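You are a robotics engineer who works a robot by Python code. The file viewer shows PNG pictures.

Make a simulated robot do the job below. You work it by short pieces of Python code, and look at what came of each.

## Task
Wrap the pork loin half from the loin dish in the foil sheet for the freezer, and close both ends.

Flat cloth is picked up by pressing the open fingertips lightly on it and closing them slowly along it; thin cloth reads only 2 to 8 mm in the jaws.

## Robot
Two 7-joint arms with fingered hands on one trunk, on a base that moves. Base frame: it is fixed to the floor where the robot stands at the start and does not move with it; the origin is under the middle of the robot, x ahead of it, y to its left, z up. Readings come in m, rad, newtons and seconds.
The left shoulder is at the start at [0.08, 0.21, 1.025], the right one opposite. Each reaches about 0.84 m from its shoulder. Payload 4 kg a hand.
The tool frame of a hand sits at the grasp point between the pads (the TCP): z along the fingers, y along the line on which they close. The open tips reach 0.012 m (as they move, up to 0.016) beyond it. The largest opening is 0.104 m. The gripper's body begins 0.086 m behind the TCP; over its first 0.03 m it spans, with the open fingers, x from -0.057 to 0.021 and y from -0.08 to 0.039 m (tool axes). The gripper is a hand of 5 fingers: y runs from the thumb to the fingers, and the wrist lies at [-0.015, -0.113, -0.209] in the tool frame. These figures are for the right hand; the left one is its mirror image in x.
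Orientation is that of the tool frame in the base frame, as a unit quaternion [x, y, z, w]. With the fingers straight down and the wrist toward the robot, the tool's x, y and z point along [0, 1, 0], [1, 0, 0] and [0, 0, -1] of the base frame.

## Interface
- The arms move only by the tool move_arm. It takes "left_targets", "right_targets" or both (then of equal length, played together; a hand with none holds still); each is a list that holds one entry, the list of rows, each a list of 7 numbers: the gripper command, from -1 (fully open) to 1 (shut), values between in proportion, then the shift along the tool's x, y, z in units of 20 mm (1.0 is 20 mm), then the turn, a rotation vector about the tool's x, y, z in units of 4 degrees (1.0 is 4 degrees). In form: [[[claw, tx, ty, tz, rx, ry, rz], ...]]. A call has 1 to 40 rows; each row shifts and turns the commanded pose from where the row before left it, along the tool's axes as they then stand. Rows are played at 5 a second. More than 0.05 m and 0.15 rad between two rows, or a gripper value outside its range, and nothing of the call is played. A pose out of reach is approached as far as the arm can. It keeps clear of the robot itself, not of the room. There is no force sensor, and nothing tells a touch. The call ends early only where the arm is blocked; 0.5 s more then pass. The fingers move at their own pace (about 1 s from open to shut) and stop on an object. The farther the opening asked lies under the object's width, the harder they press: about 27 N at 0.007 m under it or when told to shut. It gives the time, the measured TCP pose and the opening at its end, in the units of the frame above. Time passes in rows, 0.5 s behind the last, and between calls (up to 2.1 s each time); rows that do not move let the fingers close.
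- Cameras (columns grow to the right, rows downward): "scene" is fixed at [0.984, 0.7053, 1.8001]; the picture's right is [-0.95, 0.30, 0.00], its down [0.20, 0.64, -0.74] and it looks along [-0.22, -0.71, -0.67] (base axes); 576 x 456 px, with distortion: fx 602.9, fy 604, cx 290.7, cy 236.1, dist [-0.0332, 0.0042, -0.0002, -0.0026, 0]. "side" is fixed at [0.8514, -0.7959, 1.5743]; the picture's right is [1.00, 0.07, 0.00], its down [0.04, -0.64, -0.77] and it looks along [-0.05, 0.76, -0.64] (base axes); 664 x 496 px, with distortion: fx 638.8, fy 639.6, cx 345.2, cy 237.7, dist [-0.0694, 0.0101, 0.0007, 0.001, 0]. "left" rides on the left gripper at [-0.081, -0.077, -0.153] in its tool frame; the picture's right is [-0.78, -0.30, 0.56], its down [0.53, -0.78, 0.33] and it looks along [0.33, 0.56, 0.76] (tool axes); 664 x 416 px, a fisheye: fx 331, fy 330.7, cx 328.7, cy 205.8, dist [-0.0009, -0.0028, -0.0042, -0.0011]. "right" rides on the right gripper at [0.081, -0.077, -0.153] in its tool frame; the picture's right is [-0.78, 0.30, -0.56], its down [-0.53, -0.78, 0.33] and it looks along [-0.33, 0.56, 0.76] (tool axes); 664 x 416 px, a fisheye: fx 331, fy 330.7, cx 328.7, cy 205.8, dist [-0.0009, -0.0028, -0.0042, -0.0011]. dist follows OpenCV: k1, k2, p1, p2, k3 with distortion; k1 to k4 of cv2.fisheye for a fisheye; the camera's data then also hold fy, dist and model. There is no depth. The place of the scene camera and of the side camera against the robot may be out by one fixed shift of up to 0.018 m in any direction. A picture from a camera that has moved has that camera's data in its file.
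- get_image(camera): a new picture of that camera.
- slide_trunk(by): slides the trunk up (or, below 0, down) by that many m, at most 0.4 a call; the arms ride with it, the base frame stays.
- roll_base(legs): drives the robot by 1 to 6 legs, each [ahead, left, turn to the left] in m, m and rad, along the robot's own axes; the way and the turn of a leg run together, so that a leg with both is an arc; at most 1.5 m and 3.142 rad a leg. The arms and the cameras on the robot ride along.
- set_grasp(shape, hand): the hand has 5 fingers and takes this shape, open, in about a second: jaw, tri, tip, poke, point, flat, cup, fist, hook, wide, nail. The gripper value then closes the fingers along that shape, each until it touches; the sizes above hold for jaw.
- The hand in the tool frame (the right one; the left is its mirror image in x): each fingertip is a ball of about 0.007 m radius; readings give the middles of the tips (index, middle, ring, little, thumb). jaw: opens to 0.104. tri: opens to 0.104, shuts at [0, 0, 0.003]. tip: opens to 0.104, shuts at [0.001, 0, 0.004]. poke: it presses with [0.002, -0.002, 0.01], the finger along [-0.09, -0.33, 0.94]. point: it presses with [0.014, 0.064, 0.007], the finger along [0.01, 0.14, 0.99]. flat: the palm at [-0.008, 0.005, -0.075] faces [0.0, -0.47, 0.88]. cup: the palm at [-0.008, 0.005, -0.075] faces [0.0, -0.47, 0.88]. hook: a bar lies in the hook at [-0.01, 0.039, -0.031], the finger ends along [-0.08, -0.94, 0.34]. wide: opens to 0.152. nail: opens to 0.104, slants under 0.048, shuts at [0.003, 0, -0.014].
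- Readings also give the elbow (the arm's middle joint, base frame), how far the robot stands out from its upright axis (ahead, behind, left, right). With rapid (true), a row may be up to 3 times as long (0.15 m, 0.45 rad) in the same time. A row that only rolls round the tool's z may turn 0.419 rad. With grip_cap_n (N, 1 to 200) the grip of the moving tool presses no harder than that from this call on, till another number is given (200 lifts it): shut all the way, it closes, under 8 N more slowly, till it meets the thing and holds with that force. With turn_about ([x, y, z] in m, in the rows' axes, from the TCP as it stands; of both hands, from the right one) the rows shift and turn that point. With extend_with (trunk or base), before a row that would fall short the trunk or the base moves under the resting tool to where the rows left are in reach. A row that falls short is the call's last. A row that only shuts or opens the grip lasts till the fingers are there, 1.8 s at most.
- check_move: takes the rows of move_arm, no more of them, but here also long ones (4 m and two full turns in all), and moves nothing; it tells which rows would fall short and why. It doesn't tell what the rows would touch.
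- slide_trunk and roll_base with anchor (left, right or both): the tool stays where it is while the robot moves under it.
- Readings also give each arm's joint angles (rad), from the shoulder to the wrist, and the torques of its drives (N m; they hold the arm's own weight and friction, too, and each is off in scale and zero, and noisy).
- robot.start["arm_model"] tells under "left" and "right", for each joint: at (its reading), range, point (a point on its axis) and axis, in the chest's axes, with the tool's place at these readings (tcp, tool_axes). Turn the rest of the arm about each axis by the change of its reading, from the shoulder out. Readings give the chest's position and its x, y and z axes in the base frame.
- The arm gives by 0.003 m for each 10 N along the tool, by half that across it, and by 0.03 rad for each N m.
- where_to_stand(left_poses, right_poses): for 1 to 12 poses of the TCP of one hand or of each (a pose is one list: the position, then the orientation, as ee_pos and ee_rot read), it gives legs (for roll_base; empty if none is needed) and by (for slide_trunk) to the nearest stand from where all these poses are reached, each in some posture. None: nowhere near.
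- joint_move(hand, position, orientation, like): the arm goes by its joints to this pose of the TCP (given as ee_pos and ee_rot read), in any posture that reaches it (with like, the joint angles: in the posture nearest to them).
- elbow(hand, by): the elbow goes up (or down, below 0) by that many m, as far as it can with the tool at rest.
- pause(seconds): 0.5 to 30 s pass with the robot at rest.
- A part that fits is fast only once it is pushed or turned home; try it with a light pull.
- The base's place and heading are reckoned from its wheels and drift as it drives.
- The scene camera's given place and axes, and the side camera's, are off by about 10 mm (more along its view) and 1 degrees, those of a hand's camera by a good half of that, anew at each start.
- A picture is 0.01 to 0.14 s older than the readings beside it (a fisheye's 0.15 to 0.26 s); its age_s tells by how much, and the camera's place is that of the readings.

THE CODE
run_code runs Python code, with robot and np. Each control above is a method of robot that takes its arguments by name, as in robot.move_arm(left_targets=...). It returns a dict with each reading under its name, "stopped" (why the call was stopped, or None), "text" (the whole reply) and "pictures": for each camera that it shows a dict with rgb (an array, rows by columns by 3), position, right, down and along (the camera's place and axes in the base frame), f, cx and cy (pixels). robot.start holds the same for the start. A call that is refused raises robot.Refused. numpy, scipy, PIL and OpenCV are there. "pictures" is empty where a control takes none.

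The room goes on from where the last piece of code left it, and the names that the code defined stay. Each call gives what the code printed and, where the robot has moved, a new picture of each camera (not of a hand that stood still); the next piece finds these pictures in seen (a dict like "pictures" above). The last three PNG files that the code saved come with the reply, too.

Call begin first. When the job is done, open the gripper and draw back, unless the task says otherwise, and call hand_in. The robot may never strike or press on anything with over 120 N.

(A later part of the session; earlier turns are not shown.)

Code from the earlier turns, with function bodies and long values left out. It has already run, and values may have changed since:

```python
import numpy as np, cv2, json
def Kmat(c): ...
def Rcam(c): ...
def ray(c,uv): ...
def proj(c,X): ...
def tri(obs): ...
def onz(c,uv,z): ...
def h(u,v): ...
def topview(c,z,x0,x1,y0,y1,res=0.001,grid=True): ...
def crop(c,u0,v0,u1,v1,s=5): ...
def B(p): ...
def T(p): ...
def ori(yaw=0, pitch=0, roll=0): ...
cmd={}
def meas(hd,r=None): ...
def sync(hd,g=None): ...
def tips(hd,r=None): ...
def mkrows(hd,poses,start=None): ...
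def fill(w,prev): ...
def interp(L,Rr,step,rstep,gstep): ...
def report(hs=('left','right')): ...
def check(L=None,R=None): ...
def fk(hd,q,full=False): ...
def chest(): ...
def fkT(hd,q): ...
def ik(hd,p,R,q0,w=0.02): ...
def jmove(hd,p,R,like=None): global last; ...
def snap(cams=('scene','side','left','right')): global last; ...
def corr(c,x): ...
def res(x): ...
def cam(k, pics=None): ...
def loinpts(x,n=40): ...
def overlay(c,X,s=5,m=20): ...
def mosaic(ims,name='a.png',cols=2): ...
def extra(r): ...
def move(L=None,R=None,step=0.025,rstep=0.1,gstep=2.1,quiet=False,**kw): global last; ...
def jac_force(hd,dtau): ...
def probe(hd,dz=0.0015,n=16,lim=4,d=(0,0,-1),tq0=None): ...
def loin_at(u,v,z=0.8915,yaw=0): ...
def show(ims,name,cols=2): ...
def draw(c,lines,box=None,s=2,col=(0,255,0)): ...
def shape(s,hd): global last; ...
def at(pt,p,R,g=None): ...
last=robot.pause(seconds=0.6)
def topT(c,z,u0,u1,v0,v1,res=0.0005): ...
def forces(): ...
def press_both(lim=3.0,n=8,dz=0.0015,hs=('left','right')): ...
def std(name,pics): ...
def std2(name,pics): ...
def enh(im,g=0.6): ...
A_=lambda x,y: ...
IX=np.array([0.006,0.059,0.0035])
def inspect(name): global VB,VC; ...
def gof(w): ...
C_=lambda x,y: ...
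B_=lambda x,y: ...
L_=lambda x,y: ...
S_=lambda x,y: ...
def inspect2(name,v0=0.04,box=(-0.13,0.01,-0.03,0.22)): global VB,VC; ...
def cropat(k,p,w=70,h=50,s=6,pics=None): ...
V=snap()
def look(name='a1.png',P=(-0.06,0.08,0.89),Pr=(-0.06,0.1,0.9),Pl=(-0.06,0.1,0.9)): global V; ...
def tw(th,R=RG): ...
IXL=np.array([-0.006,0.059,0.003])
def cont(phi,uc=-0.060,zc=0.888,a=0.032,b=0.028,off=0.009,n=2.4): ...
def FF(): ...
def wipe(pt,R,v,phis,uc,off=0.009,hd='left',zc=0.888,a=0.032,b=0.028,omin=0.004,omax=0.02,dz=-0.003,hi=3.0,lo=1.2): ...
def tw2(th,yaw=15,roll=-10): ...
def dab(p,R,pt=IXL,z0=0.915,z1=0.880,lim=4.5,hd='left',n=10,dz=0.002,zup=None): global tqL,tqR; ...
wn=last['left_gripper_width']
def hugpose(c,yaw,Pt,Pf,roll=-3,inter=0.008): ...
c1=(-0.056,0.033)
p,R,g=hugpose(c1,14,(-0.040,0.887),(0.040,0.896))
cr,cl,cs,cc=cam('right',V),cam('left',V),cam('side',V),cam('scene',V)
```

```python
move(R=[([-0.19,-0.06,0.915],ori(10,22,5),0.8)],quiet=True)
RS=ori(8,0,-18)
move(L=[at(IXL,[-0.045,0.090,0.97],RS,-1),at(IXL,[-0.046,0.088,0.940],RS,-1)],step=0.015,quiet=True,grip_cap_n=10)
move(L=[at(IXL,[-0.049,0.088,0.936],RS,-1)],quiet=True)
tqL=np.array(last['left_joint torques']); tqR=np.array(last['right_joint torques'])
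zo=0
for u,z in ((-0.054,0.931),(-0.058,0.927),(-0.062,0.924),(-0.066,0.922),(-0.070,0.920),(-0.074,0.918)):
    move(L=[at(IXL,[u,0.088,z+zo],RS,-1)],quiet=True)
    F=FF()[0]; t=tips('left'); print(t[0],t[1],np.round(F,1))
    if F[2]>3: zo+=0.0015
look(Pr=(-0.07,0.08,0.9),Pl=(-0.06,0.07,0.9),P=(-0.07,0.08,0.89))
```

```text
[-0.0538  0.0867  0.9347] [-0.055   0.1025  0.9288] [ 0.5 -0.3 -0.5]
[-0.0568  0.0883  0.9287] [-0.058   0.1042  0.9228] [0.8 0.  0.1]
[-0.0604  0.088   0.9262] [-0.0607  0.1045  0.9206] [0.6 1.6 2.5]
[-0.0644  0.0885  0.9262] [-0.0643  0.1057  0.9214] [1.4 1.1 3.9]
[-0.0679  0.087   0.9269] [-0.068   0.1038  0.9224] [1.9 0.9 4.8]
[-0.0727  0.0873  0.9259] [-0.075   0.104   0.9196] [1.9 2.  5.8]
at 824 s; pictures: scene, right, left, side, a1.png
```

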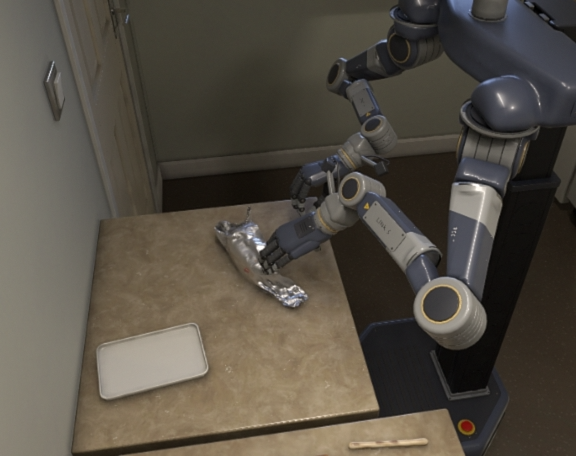

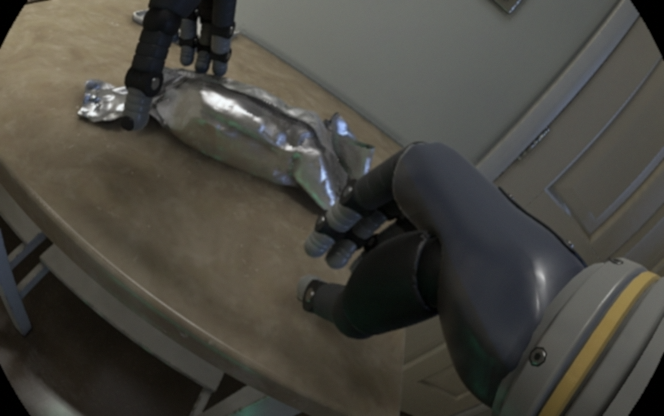

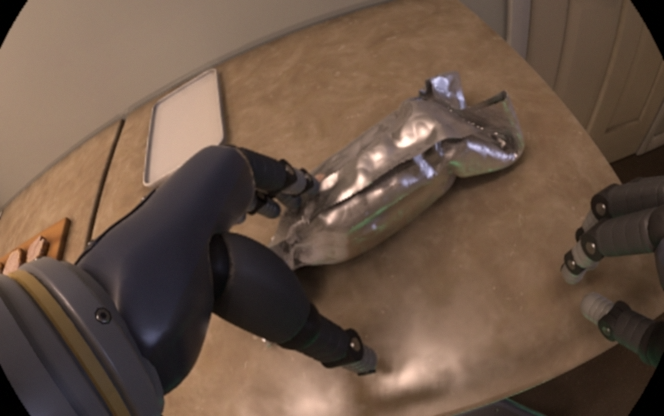

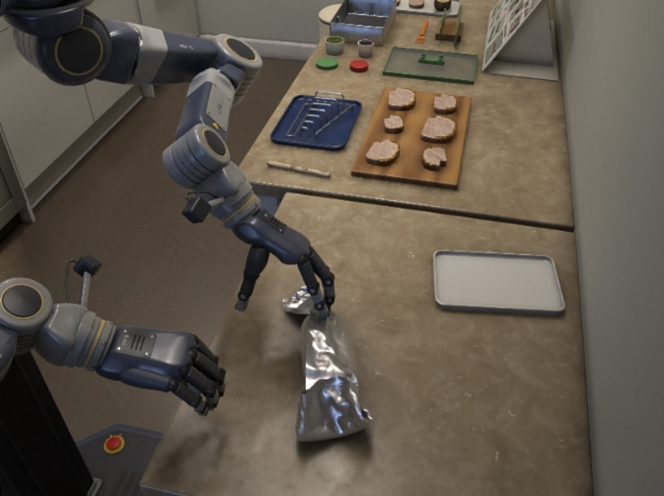

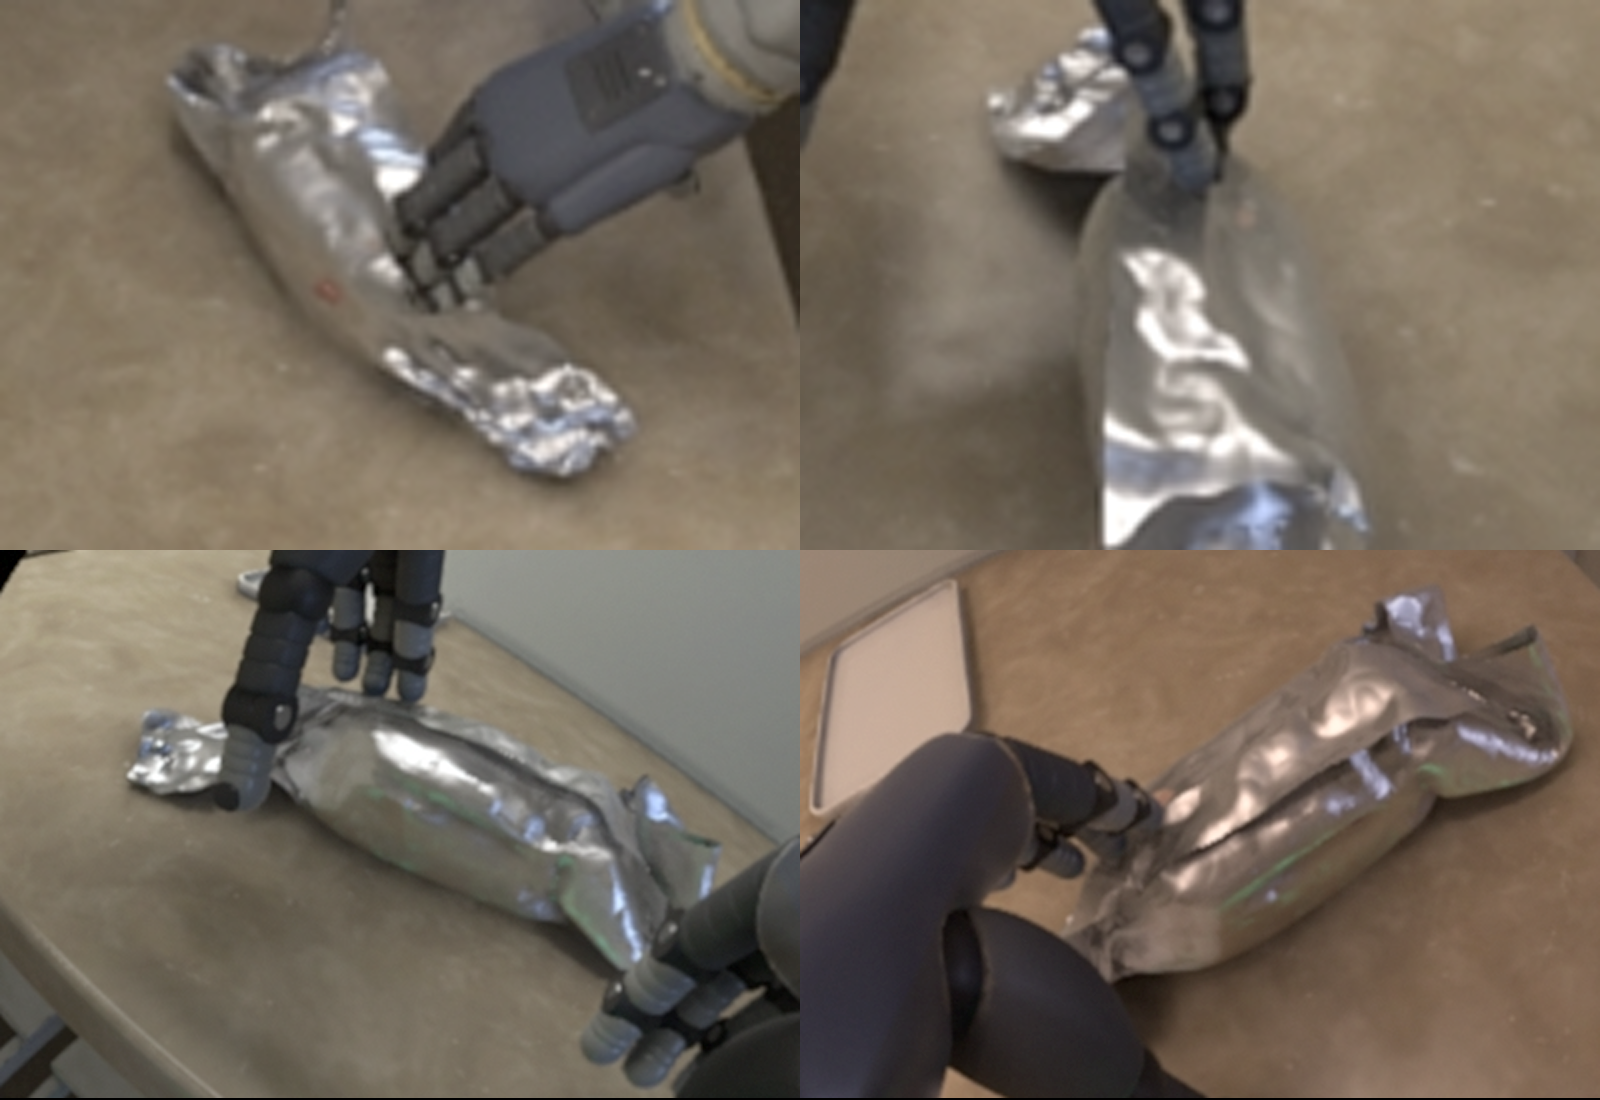

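```python
move(L=[(cmd['left'][0]+[0,0,0.012],None),(cmd['left'][0]+[0,0.005,0.04],None),([-0.04,0.17,0.975],ori(5,0,-10),0.6)],step=0.012,quiet=True)
robot.pause(seconds=0.5)
VB=snap(('right',))
move(R=[([-0.17,-0.06,0.98],ori(10,10,5),0.8),([-0.02,-0.05,0.995],ori(5,0,10),0.8)],step=0.02,quiet=True)
look(Pr=(-0.06,0.04,0.9),Pl=(-0.06,0.06,0.9),P=(-0.06,0.04,0.89))
cr,cl,cs,cc=cam('right',V),cam('left',V),cam('side',V),cam('scene',V)
show([enh(topT(c,0.92,-0.15,0.03,-0.11,0.21,0.00028),.75) for c in (cr,cl)],'a2.png',1)
show([enh(cropat('right',(-0.06,0.06,0.9),170,110,4,VB),.75)],'a0.png',1)
print(cr['position'],cl['position'])
```

```text
[-0.0971 -0.0089  1.1638] [-0.1121  0.1075  1.1489]
at 833 s; pictures: scene, right, left, side, a1.png, a2.png, a0.png
```

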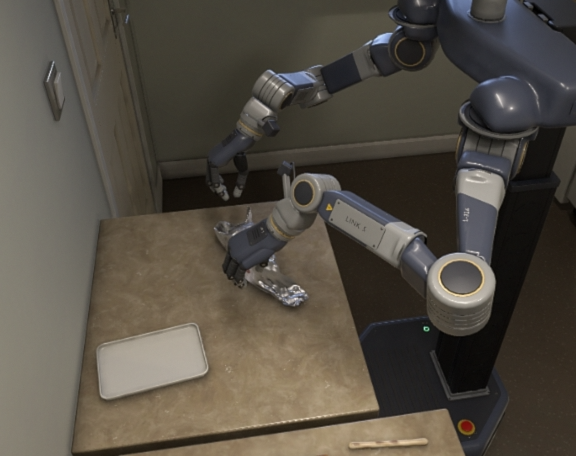

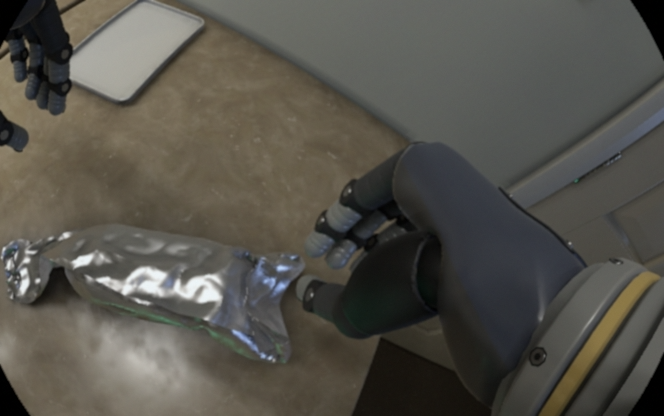

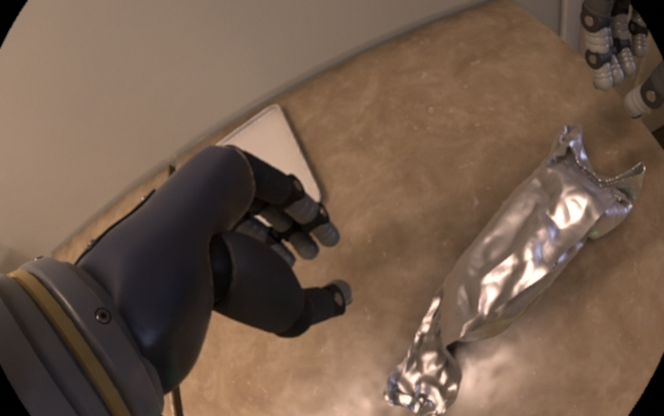

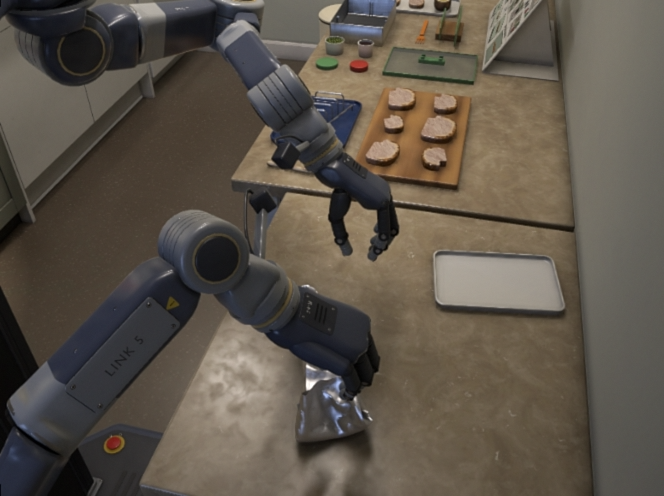

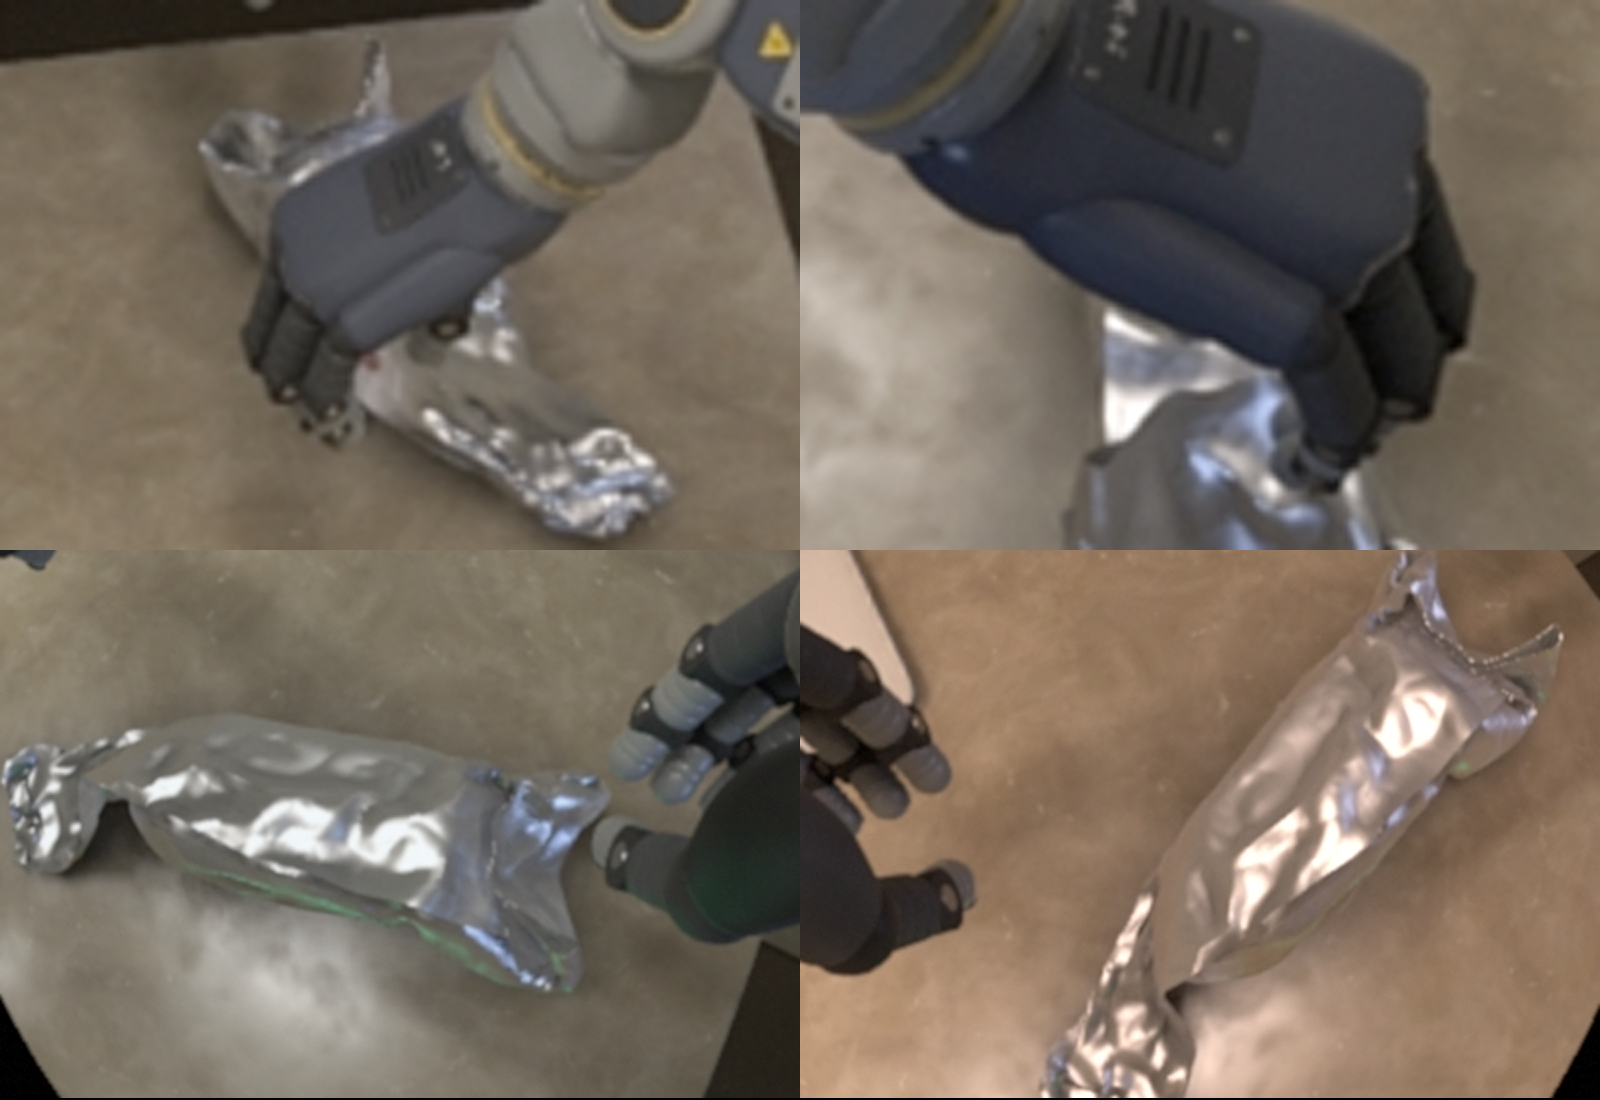

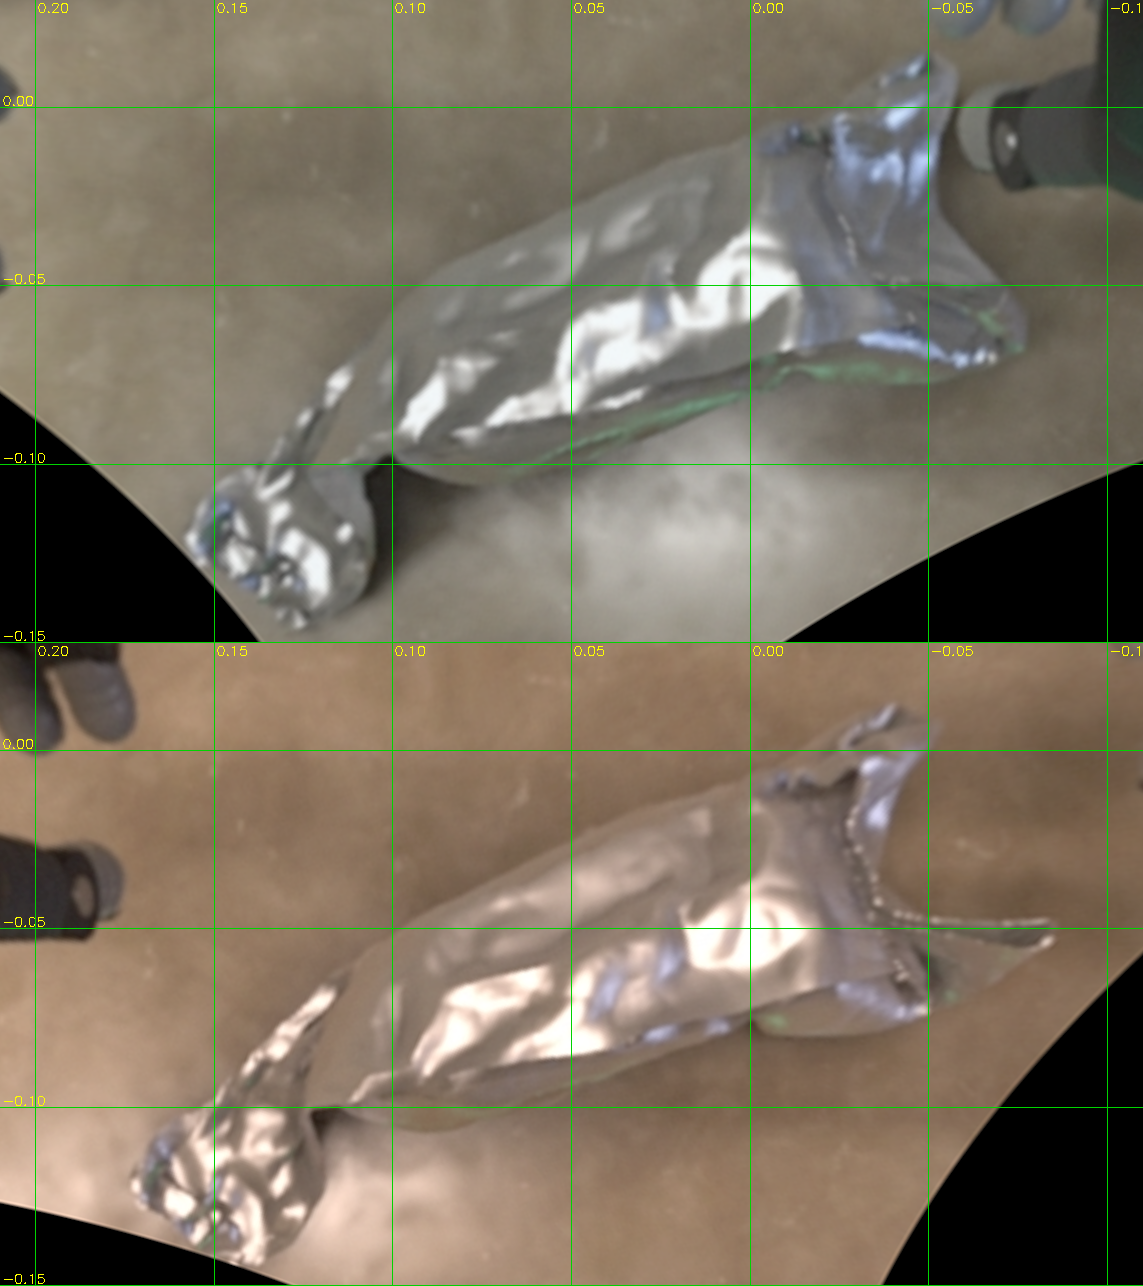

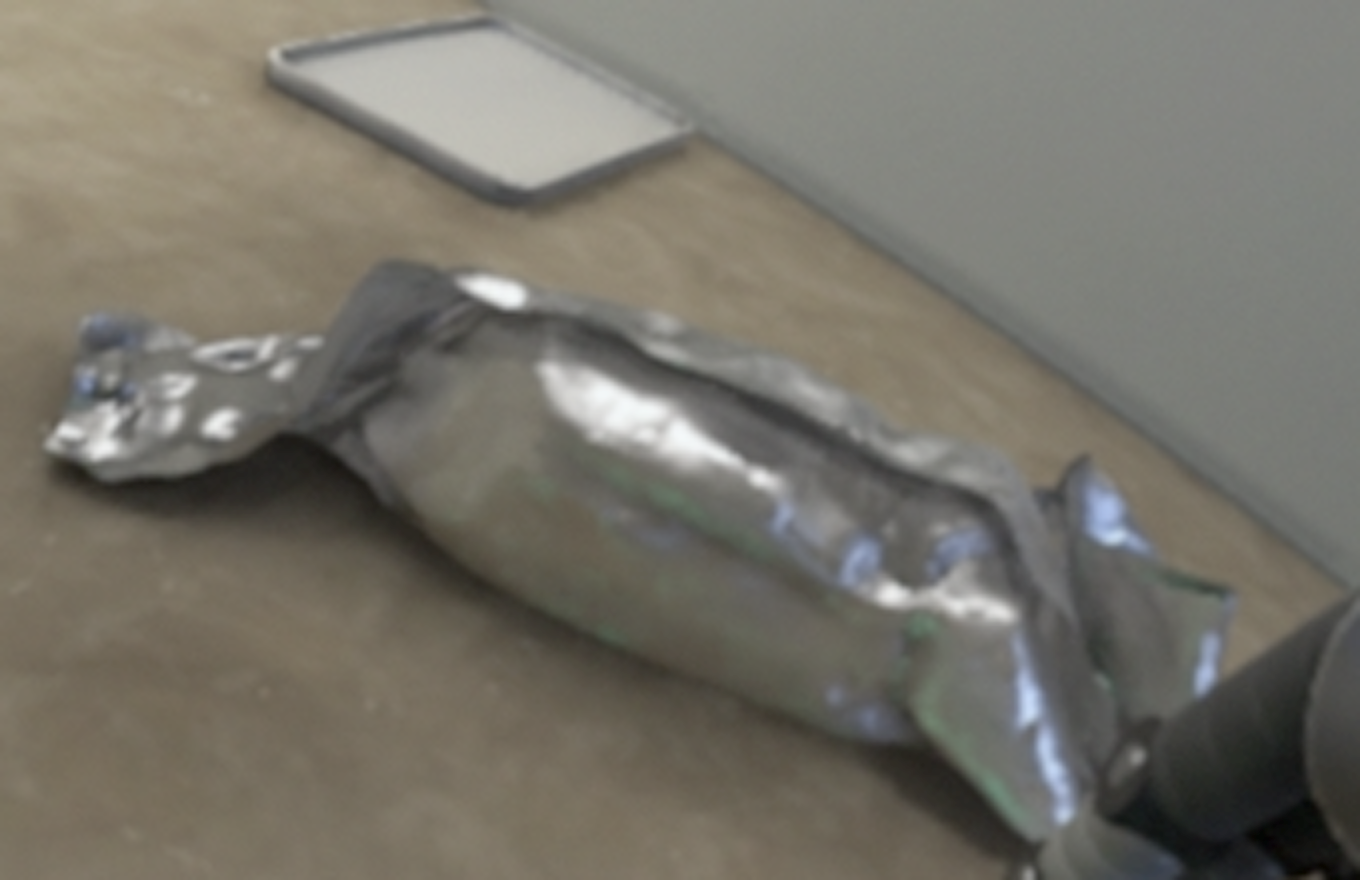

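```python
print(tri([(cr,(286,318)),(cl,(645,166))]))
RF=ori(105,10,0)
W=[([-0.03,-0.12,1.0],ori(55,5,5),-1),at(IX,[-0.040,-0.095,0.99],RF,-1),at(IX,[-0.040,-0.095,0.932],RF,-1)]
check(R=W+[at(IX,[-0.06,-0.03,0.92],RF,-1)])
move(R=W,step=0.02,grip_cap_n=10)
print(tips('right'), T(np.array(last['right_elbow'])))
look(Pr=(-0.04,-0.03,0.9),Pl=(-0.04,-0.02,0.9),P=(-0.05,-0.02,0.9))
```

```text
(array([-0.0545, -0.0537,  0.9593]), [0.0081, 0.0081])
every row is in reach
right fingertips at the last pose, as now bent (base frame): [[0.779, -0.341, 0.911], [0.796, -0.339, 0.911], [0.812, -0.338, 0.915], [0.827, -0.336, 0.928], [0.788, -0.366, 0.907]]
right pos [-0.0182 -0.1502  0.9252] err mm [ 0.8 -0.1 -0. ] rot err [ 0.2 -0.  -0.1] w 0.1039 q [0.6, 1.077, -1.119, 0.955, 1.74, -1.62, -1.567]
[[-0.0382 -0.0967  0.933 ]
 [-0.0226 -0.0905  0.9314]
 [-0.0056 -0.0856  0.9354]
 [ 0.0098 -0.0882  0.9541]
 [-0.0037 -0.2055  0.9128]] [-0.2575 -0.3706  1.0873]
at 838 s; pictures: scene, right, side, a1.png
```

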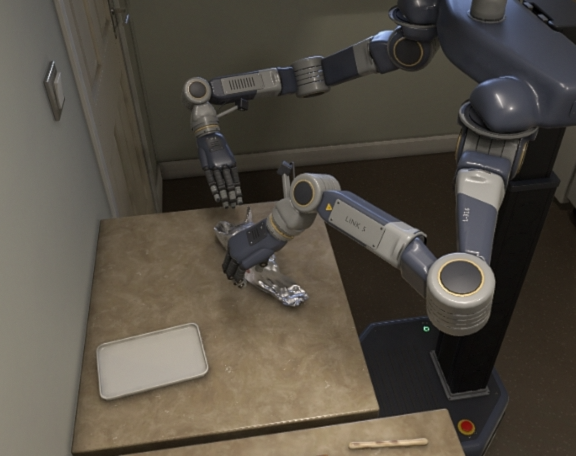

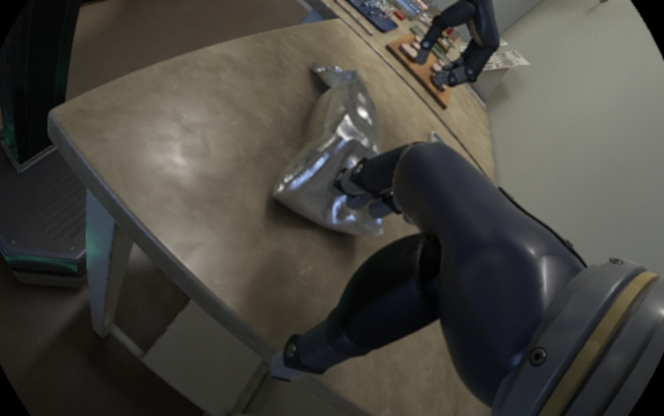

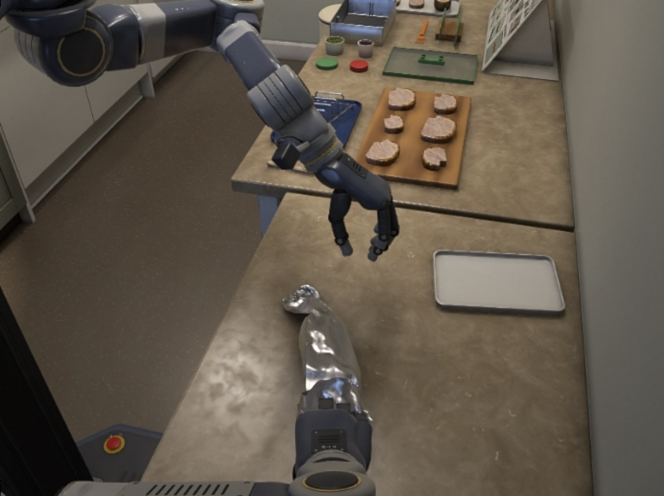

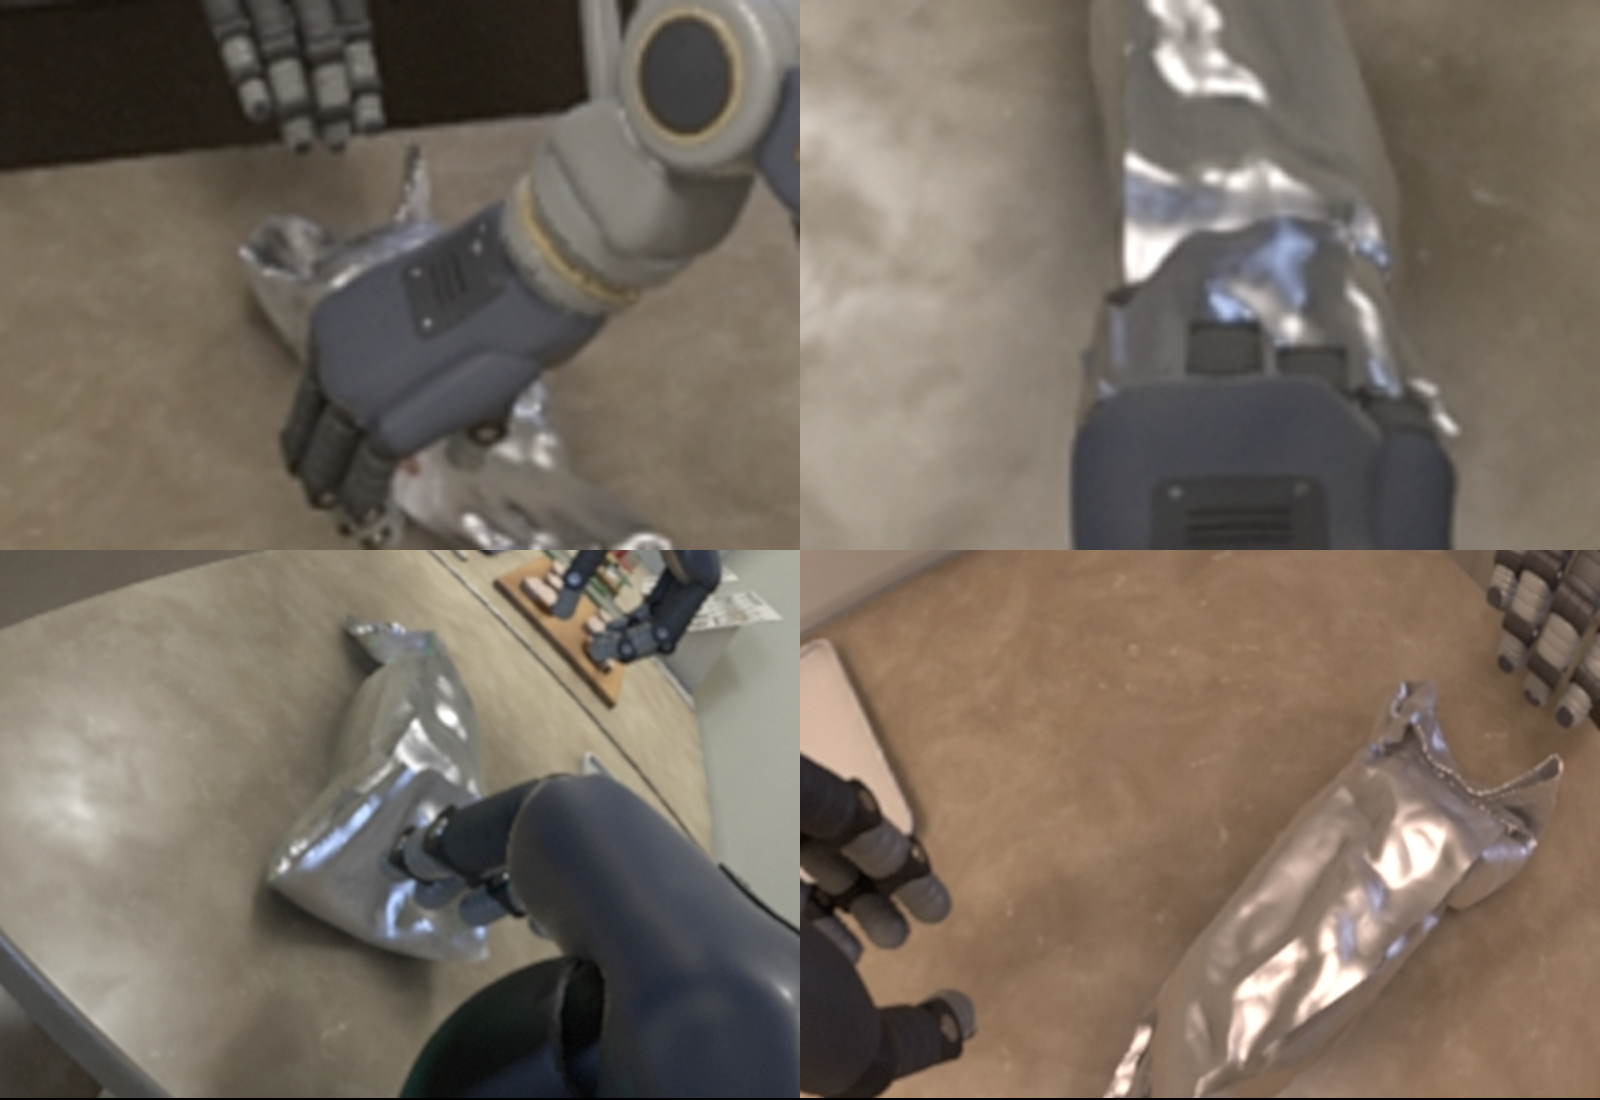

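```python
cr,cl,cs,cc=cam('right',V),cam('left',V),cam('side',V),cam('scene',V)
X=tri([(cc,(248.5,207.5)),(cl,(644,167))]); print(X)
move(R=[at(IX,[-0.053,-0.088,0.928],RF,-1)],step=0.01,quiet=True)
move(R=[at(IX,[-0.054,-0.082,0.928],RF,-1)],step=0.01,quiet=True)
tqL=np.array(last['left_joint torques']); tqR=np.array(last['right_joint torques'])
for u,v,z in ((-0.056,-0.070,0.928),(-0.058,-0.060,0.928),(-0.060,-0.050,0.927),(-0.061,-0.042,0.925),(-0.062,-0.036,0.921)):
    move(R=[at(IX,[u,v,z],RF,-1)],step=0.005,quiet=True)
    F=FF()[1]; print(tips('right')[0],np.round(F,1))
    if np.linalg.norm(F)>3.5: break
look(Pr=(-0.04,-0.03,0.9),Pl=(-0.04,-0.02,0.9),P=(-0.05,-0.02,0.9))
```

```text
(array([-0.0592, -0.0651,  0.9396]), [0.0022, 0.0022])
[-0.0545 -0.0713  0.9291] [-0.8 -0.3  0.5]
[-0.0572 -0.0625  0.9275] [-1.  -0.2 -0.2]
[-0.0592 -0.0519  0.9279] [-0.7  0.9 -0. ]
[-0.0594 -0.0448  0.925 ] [-0.1 -0.3  0.2]
[-0.0613 -0.0366  0.9212] [ 0.4 -0.4  0.9]
at 843 s; pictures: scene, right, side, a1.png
```

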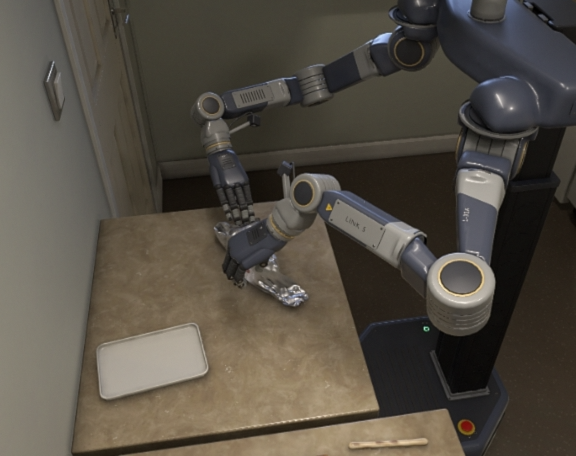

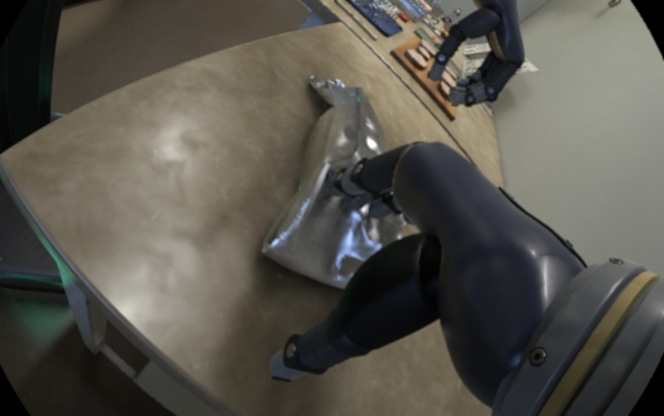

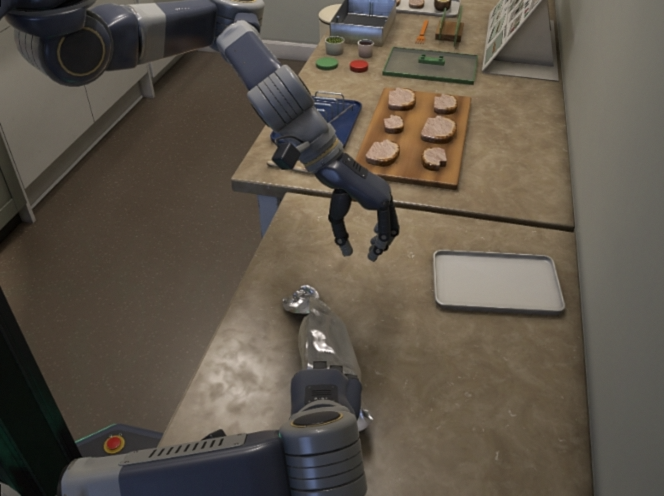

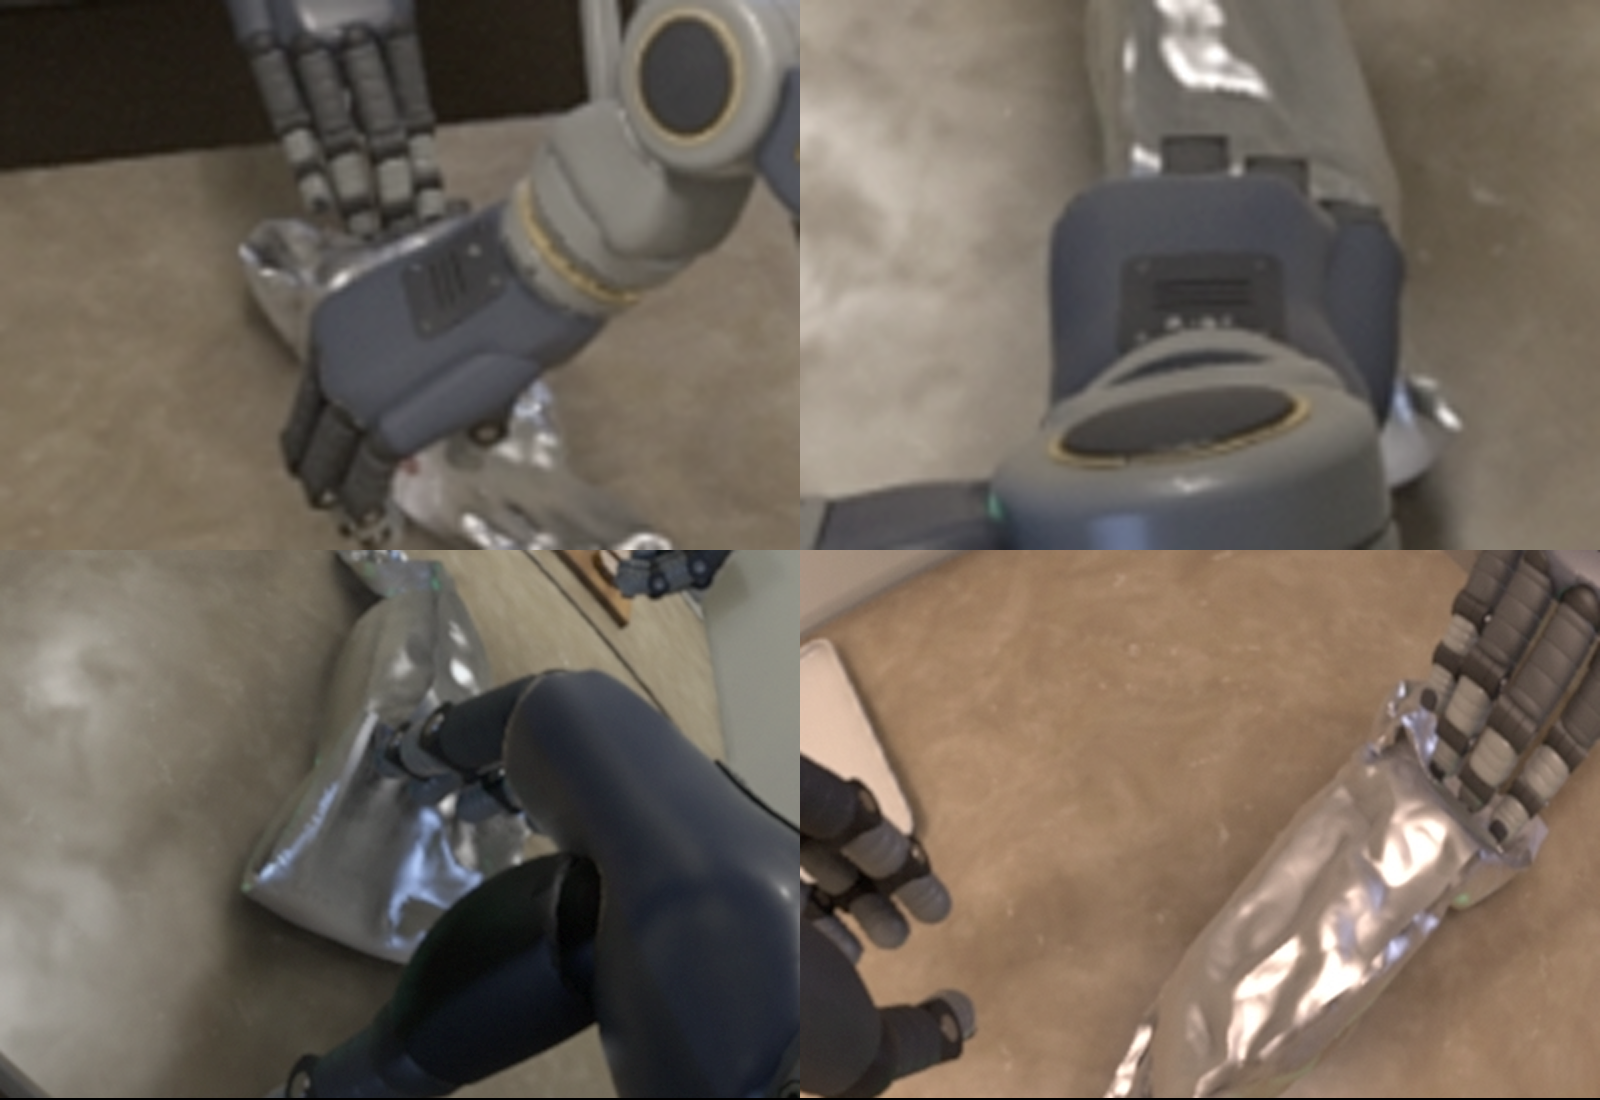

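```python
tqR=np.array(last['right_joint torques'])
for i in range(9):
    move(R=[(cmd['right'][0]+[0,0,-0.003],None)],quiet=True)
    F=FF()[1]; print(tips('right')[:3,2].round(4),np.round(F,1))
    if F[2]>3.0: break
look(Pr=(-0.04,-0.03,0.9),Pl=(-0.04,-0.02,0.9),P=(-0.05,-0.02,0.9),name='a0.png')
move(R=[(cmd['right'][0]+[0.003,-0.008,0.02],None),at(IX,[-0.045,-0.085,0.95],RF,-1)],step=0.01,quiet=True)
look(Pr=(-0.04,-0.03,0.9),Pl=(-0.04,-0.02,0.9),P=(-0.05,-0.02,0.9))
```

```text
[0.9186 0.917  0.9211] [-1.2 -0.9  0.4]
[0.9177 0.9162 0.9196] [-0.9 -1.8  5.4]
at 847 s; pictures: scene, right, side, a0.png, a1.png
```

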